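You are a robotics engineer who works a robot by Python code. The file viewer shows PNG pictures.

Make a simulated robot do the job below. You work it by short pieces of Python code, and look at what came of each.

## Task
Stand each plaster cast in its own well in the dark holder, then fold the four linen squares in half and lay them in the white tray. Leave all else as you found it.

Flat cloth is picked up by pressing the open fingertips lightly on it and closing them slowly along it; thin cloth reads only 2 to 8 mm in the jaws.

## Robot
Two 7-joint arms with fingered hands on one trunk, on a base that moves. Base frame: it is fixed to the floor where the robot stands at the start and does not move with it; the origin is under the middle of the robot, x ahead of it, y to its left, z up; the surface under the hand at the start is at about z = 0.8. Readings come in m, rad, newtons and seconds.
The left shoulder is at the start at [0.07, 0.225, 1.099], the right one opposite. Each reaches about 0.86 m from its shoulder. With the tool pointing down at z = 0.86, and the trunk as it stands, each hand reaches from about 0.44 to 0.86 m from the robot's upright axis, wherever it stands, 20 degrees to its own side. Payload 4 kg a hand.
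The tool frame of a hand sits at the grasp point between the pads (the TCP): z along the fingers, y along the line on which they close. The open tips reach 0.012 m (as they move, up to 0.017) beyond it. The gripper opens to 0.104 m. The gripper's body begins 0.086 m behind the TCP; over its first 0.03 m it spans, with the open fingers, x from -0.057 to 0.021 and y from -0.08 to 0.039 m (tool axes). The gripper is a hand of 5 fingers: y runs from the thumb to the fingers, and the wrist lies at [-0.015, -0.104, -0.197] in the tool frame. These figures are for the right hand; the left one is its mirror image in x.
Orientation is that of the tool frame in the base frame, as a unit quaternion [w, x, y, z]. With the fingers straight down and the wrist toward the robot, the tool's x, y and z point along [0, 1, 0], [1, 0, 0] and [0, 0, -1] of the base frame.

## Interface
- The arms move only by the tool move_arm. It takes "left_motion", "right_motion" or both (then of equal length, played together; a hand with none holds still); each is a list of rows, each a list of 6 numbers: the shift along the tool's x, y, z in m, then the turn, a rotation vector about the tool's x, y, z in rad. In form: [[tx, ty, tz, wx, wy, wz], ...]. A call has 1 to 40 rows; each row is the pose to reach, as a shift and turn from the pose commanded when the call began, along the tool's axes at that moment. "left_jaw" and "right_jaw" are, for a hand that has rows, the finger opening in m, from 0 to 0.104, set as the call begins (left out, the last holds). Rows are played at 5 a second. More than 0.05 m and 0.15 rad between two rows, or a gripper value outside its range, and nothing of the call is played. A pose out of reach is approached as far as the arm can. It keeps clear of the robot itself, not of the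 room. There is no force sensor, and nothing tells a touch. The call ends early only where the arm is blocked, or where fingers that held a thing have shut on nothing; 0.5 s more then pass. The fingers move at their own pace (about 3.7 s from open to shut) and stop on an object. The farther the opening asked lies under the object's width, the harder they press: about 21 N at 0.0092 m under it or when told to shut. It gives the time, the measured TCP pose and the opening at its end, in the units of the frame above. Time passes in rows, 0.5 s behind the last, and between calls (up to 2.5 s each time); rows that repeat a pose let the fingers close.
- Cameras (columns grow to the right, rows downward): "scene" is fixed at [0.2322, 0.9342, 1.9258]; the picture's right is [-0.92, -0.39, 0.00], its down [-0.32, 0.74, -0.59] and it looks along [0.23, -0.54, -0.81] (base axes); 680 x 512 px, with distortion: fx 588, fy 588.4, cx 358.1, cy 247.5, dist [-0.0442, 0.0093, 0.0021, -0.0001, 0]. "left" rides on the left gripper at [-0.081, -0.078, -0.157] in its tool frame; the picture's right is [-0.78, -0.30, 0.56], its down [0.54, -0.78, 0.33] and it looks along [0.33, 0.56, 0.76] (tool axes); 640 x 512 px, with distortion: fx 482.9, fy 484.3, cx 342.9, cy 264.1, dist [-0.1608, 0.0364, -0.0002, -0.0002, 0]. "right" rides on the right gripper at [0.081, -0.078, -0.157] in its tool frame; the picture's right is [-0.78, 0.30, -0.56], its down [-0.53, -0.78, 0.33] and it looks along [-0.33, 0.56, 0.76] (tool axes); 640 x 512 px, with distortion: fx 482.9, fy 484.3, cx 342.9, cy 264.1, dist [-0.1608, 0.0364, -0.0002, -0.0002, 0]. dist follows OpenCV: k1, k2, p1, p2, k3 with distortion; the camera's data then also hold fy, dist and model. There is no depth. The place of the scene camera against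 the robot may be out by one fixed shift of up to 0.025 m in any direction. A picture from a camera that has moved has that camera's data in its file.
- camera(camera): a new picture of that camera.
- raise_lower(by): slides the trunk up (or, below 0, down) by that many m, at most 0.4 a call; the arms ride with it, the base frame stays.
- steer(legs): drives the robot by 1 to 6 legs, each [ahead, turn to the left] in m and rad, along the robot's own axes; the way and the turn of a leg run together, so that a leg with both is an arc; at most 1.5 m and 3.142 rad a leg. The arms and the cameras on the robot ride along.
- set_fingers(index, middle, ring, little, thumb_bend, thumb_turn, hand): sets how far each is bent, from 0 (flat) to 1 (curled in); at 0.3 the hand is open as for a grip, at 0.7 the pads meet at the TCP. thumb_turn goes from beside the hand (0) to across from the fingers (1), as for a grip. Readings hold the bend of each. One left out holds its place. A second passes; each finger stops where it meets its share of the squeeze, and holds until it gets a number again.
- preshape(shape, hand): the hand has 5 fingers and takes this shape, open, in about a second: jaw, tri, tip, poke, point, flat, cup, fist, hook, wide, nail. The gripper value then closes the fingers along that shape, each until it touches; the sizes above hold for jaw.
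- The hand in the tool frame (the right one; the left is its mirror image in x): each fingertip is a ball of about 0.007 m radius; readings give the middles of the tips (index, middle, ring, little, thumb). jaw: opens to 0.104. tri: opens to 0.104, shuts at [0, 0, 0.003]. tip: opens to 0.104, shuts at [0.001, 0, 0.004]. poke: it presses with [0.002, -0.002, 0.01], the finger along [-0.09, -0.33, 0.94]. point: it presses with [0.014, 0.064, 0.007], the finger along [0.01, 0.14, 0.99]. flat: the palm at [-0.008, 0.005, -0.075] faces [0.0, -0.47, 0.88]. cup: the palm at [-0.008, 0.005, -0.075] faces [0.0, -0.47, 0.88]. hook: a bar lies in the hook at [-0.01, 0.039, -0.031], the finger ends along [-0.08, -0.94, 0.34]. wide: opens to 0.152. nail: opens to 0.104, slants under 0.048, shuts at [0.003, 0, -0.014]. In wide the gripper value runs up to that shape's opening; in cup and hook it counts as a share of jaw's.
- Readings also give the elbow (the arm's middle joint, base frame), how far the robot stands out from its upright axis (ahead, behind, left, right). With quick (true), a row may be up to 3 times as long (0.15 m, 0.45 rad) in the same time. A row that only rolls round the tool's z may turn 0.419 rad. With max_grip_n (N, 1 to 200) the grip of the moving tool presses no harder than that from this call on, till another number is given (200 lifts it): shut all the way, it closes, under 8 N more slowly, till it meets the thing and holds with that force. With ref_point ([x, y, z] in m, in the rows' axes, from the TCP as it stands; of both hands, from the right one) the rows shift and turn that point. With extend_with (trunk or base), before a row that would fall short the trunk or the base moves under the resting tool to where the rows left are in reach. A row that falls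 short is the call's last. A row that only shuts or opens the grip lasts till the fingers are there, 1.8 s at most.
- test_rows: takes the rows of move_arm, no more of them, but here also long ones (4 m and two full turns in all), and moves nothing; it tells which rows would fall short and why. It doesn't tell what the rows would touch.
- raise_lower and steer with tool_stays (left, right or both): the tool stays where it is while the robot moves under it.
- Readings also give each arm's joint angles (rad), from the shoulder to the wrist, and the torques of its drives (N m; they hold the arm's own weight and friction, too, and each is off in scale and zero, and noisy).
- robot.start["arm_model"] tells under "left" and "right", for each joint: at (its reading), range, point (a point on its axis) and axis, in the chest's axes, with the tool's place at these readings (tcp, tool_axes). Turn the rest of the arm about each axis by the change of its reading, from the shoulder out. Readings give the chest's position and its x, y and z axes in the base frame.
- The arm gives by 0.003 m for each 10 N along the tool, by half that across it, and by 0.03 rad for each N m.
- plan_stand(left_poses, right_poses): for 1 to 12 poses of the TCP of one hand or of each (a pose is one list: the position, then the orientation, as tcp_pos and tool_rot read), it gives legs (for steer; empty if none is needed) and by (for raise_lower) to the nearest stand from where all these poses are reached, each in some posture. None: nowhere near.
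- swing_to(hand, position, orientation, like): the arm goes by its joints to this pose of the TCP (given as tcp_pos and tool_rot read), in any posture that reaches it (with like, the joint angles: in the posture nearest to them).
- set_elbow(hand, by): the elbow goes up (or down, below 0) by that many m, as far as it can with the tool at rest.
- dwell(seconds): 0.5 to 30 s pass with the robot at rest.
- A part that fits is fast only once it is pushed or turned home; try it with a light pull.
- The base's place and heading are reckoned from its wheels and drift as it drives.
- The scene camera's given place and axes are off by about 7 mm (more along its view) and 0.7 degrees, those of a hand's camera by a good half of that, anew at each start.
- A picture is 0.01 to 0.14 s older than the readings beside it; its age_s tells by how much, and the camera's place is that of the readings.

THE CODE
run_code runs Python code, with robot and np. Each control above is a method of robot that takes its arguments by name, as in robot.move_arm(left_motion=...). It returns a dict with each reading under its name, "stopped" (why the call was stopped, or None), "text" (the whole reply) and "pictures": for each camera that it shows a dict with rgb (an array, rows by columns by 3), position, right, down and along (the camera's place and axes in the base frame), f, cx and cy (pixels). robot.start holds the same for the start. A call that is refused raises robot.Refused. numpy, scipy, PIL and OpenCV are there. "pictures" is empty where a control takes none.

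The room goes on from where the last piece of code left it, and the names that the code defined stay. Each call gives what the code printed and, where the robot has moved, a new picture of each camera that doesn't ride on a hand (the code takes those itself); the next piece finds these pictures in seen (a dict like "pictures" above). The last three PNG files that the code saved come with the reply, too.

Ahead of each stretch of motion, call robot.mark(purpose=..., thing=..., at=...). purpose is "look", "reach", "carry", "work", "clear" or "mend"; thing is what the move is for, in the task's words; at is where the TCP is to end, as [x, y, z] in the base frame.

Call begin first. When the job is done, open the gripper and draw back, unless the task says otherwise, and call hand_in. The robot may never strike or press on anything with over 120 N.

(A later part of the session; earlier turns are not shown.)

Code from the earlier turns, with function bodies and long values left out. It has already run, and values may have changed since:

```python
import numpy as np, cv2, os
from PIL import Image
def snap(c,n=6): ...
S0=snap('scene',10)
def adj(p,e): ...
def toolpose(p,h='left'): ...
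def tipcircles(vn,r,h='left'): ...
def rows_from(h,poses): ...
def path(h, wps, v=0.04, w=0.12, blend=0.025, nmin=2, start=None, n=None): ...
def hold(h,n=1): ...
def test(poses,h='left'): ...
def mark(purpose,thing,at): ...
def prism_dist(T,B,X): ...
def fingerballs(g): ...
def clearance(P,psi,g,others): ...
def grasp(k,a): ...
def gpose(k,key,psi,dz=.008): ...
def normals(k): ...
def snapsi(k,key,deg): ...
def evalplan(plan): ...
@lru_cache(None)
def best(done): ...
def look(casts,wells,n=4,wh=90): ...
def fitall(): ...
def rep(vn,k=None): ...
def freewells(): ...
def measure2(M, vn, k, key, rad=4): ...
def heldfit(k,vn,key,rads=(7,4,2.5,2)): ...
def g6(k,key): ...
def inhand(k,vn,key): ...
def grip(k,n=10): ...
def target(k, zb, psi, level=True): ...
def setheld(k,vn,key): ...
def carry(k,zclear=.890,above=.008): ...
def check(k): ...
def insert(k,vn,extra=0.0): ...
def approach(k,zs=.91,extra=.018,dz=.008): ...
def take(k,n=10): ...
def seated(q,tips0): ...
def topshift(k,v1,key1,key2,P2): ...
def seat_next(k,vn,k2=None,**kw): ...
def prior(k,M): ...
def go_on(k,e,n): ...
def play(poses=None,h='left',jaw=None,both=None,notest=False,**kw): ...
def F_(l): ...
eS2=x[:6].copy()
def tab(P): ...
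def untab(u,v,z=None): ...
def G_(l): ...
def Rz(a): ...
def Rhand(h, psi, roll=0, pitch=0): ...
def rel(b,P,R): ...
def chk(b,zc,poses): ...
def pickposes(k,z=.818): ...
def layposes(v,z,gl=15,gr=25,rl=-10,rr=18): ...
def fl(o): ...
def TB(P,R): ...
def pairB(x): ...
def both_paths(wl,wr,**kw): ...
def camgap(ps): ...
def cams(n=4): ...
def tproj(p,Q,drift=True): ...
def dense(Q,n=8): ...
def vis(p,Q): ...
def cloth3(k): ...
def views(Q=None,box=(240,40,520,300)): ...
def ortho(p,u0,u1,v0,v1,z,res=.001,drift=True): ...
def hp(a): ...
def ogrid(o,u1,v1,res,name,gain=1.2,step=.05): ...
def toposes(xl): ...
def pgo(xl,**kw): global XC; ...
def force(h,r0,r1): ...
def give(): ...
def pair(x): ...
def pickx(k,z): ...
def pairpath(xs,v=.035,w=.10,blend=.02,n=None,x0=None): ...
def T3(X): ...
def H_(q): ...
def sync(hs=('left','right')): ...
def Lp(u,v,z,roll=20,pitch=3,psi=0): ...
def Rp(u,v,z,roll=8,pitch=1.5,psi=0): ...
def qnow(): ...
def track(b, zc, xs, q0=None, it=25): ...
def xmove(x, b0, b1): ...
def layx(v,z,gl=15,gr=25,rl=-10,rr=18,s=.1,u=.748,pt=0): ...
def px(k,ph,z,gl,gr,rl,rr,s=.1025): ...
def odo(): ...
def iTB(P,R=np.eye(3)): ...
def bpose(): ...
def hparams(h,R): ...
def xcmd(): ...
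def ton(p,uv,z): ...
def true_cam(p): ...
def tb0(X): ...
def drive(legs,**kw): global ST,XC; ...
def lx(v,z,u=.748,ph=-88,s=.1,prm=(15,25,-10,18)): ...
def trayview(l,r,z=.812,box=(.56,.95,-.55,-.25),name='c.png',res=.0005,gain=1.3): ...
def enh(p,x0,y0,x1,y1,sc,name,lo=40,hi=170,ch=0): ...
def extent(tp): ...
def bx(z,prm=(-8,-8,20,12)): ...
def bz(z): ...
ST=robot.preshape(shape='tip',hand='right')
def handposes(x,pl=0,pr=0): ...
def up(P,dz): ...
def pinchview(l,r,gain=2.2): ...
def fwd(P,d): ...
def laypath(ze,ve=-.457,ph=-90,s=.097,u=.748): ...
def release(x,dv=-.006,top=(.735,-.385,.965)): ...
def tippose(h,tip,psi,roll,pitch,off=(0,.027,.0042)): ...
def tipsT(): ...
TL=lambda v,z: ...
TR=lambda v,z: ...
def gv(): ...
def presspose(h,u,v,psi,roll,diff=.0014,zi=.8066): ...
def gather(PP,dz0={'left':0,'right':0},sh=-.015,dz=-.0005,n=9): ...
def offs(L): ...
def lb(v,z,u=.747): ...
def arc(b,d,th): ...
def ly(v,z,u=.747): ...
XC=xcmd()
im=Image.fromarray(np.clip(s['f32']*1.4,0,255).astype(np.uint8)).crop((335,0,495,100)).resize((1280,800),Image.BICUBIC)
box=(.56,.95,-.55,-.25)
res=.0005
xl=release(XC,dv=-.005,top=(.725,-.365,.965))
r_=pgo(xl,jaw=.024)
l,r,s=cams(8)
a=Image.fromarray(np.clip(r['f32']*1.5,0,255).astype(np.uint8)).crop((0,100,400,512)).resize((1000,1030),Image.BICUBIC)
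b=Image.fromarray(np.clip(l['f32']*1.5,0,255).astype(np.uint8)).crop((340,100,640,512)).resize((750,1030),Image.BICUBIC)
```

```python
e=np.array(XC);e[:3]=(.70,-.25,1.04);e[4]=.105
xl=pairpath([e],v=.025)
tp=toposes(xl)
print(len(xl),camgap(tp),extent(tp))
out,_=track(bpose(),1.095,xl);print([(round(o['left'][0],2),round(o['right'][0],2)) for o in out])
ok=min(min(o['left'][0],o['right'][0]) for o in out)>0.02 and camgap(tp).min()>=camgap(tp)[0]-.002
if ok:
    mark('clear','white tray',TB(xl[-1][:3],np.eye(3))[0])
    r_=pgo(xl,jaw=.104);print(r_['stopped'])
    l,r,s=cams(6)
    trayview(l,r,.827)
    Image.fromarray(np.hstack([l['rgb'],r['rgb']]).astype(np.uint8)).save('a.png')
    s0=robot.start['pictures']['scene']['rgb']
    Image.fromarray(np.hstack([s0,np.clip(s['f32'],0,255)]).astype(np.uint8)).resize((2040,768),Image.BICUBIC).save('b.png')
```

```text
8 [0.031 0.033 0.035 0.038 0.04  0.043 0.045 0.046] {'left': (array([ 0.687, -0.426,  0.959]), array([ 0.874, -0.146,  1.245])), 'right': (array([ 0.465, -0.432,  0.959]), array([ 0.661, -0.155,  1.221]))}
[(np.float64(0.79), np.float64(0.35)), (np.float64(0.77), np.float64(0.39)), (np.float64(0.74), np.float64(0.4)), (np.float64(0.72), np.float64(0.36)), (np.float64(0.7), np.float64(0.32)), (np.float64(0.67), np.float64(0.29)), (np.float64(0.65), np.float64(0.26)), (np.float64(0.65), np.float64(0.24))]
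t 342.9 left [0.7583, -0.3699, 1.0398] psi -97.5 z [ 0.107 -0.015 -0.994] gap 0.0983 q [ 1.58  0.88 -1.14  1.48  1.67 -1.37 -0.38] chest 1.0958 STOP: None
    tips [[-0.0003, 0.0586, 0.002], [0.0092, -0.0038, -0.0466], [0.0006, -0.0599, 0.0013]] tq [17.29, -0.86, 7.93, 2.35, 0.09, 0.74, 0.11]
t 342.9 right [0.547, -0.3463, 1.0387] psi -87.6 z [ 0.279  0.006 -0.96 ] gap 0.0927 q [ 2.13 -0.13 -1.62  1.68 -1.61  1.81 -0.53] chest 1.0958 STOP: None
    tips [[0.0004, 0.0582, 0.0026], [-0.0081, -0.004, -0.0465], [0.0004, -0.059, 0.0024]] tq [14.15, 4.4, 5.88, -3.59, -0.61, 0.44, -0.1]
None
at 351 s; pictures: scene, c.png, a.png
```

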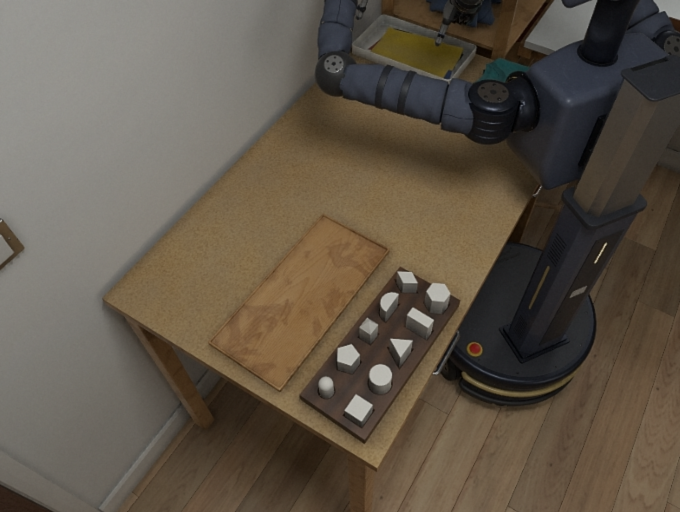

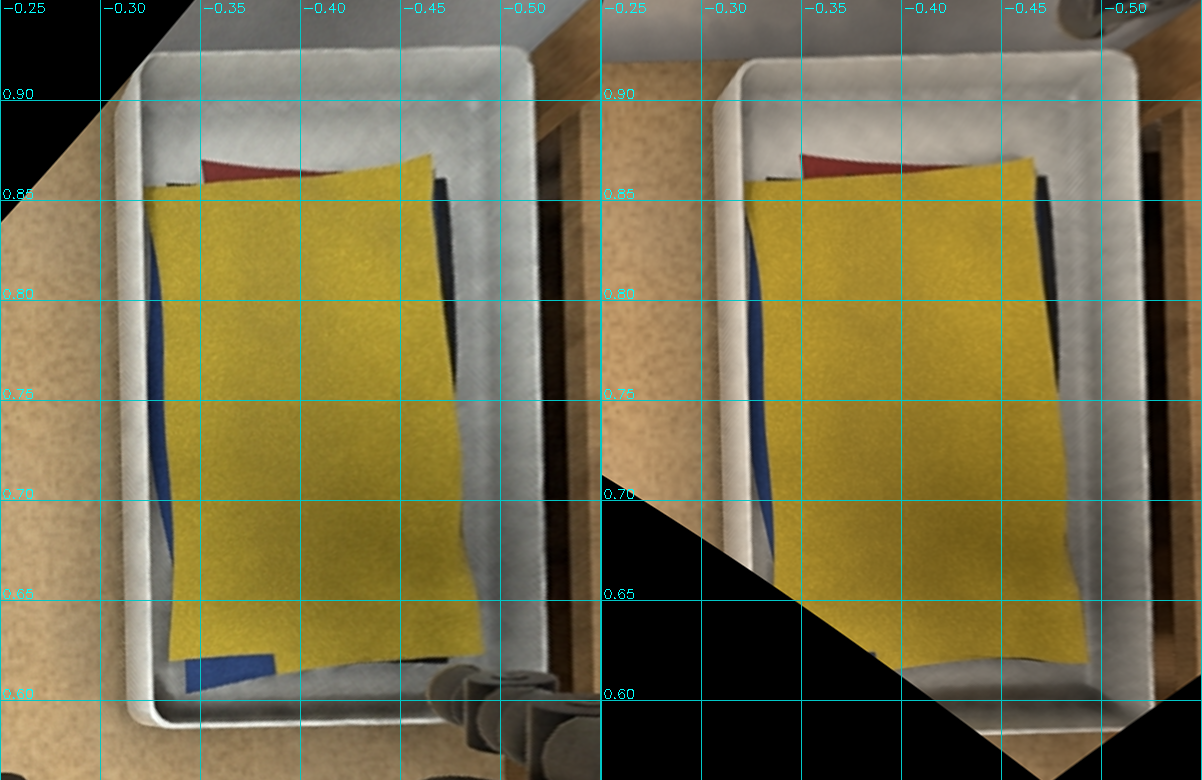

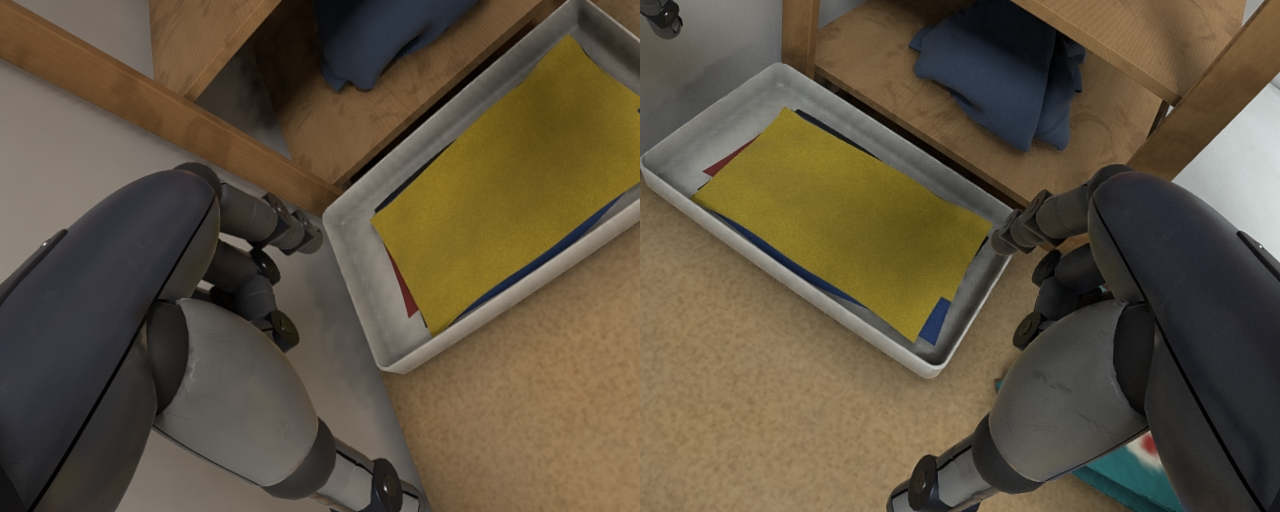

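```python
l,r,s=cams(16)
box=(.595,.70,-.51,-.32);res=.00018
a=ogrid(ortho(r,*box,.827,res),box[1],box[3],res,'c.png',1.7)
Image.fromarray(a).save('c.png')
box=(.59,.90,-.52,-.30);res=.0004
O=ortho(r,*box,.827,res).astype(np.float32);O2=ortho(l,*box,.827,res).astype(np.float32)
def enh(O):
    g=O[...,0]+O[...,1];g1=cv2.GaussianBlur(g,(0,0),3);g2=cv2.GaussianBlur(g,(0,0),40)
    return np.clip(128+900*(g1/(g2+1e-3)-1),0,255).astype(np.uint8)
Image.fromarray(np.hstack([enh(O),enh(O2)])).save('b.png')
s0=robot.start['pictures']['scene']['rgb']
Image.fromarray(np.hstack([s0,np.clip(s['f32'],0,255)]).astype(np.uint8)).resize((2040,768),Image.BICUBIC).save('a.png')
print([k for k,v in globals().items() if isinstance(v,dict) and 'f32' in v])
```

```text
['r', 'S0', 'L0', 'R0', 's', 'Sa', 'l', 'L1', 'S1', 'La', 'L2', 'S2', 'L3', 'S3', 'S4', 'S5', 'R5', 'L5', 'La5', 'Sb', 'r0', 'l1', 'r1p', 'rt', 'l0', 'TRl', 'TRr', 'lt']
at 372 s; pictures: c.png, b.png
```

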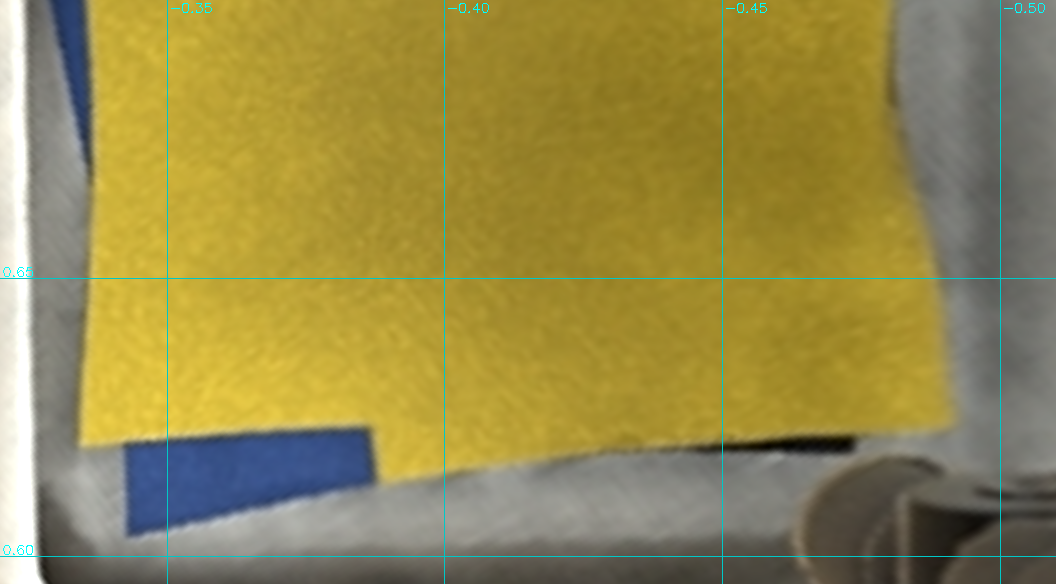

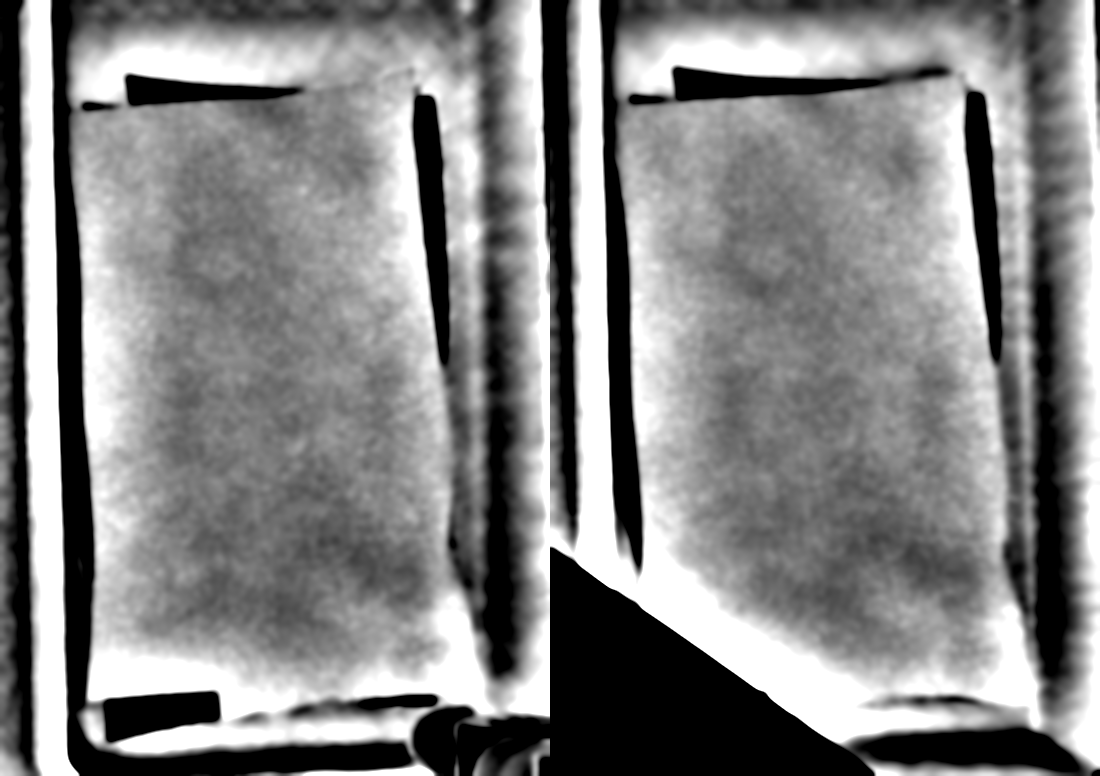

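```python
ps=[]
for i in range(6):
    q=robot.camera(camera='right');ps.append(q['pictures']['right']['rgb'].astype(np.float32));print(q.get('t'))
ps=np.array(ps)
sd=cv2.GaussianBlur(ps.std(0).mean(2),(0,0),1.2)
cr=lambda a:a[60:380,20:400]
Image.fromarray(np.hstack([np.clip(cr(ps[0])*1.5,0,255),np.clip(cr(ps[-1])*1.5,0,255),np.repeat(np.clip(cr(sd)*25,0,255)[...,None],3,2)]).astype(np.uint8)).resize((1596,448),Image.BICUBIC).save('b.png')
Image.fromarray(np.hstack([np.clip(S0['f32'],0,255),np.clip(s['f32'],0,255)]).astype(np.uint8)).save('a.png')
```

```text
None
None
None
None
None
None
at 376 s; pictures: b.png, a.png
```

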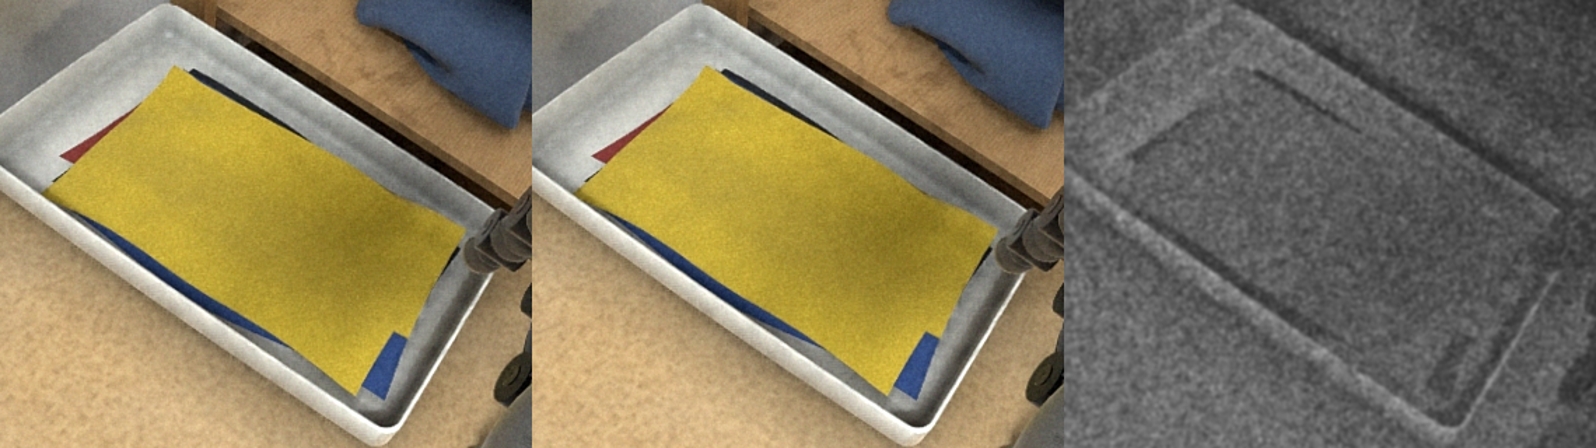

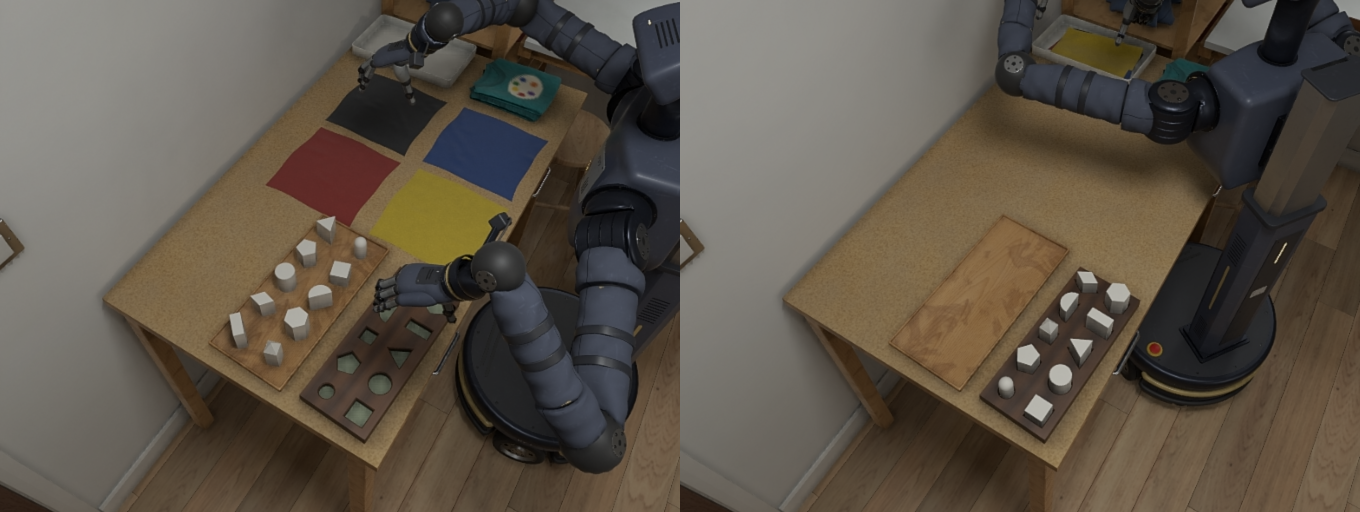

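```python
names=['S0','Sa','S1','S2','S3','S4','S5','Sb']
ims=[]
for n in names:
    p=globals()[n]
    ims.append(np.clip(ortho(p,.2,.92,-.32,.34,.803,.002,drift=False)*1.3,0,255).astype(np.uint8))
Image.fromarray(np.vstack([np.hstack(ims[:4]),np.hstack(ims[4:])])).save('a.png')
names2=['L0','R0','R5','L5','r0','l0','l1','r1p','rt','lt','TRl','TRr']
ims=[cv2.resize(globals()[n]['rgb'],(320,256)) for n in names2]
Image.fromarray(np.vstack([np.hstack(ims[:4]),np.hstack(ims[4:8]),np.hstack(ims[8:])])).save('b.png')
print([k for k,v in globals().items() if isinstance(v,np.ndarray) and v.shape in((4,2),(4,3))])
```

```text
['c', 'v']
at 376 s; pictures: a.png, b.png
```

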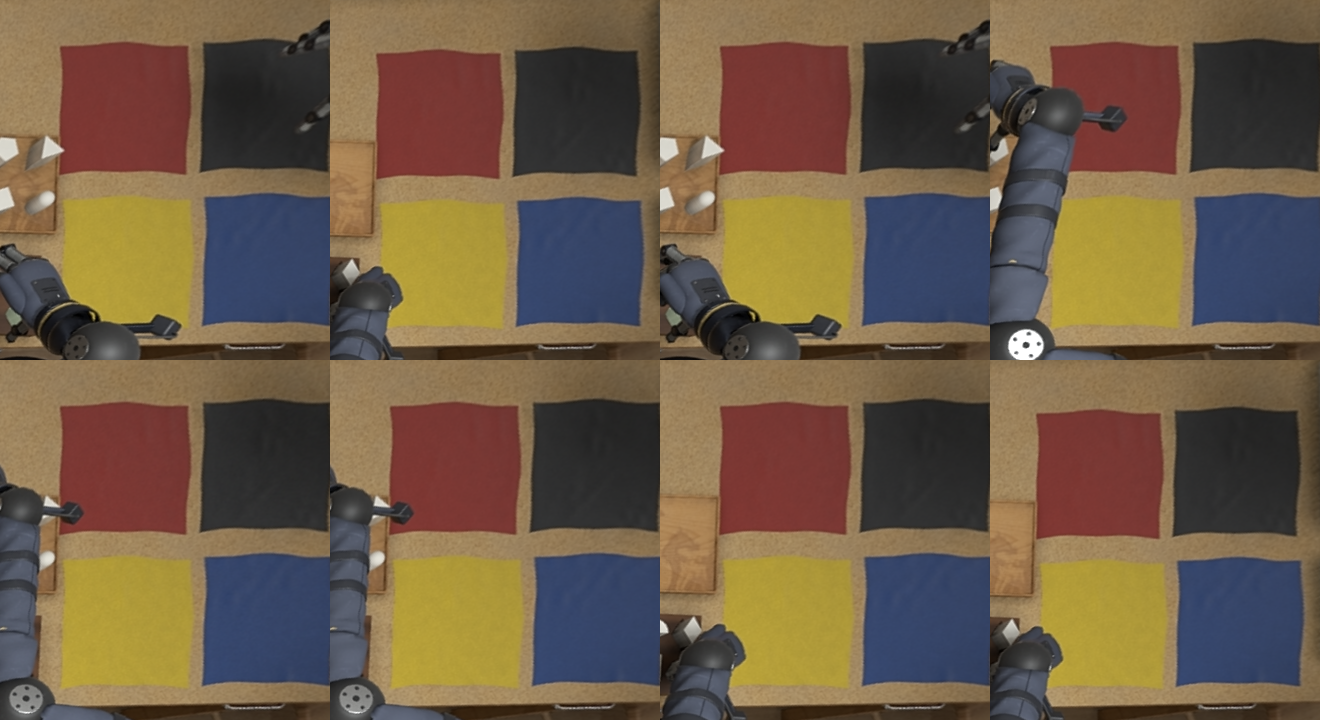

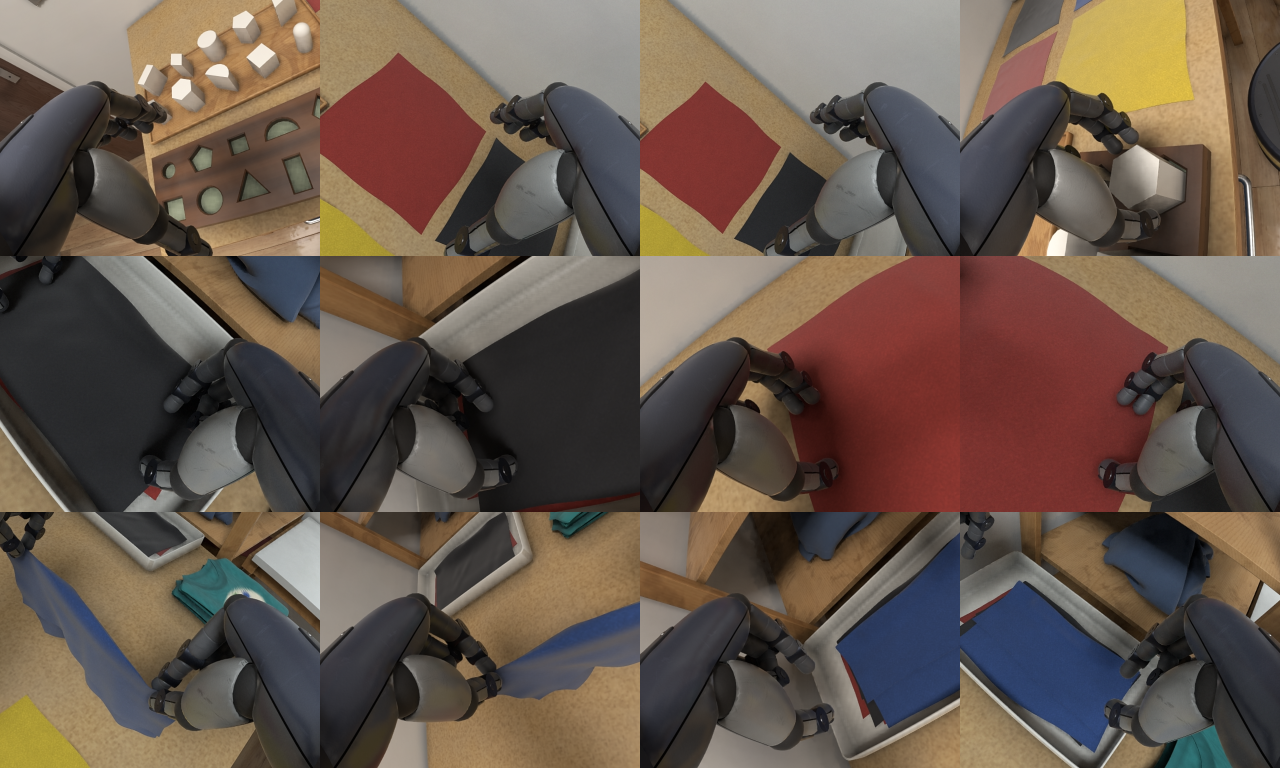

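Request:
hand_in()

```text
Handed in.
```

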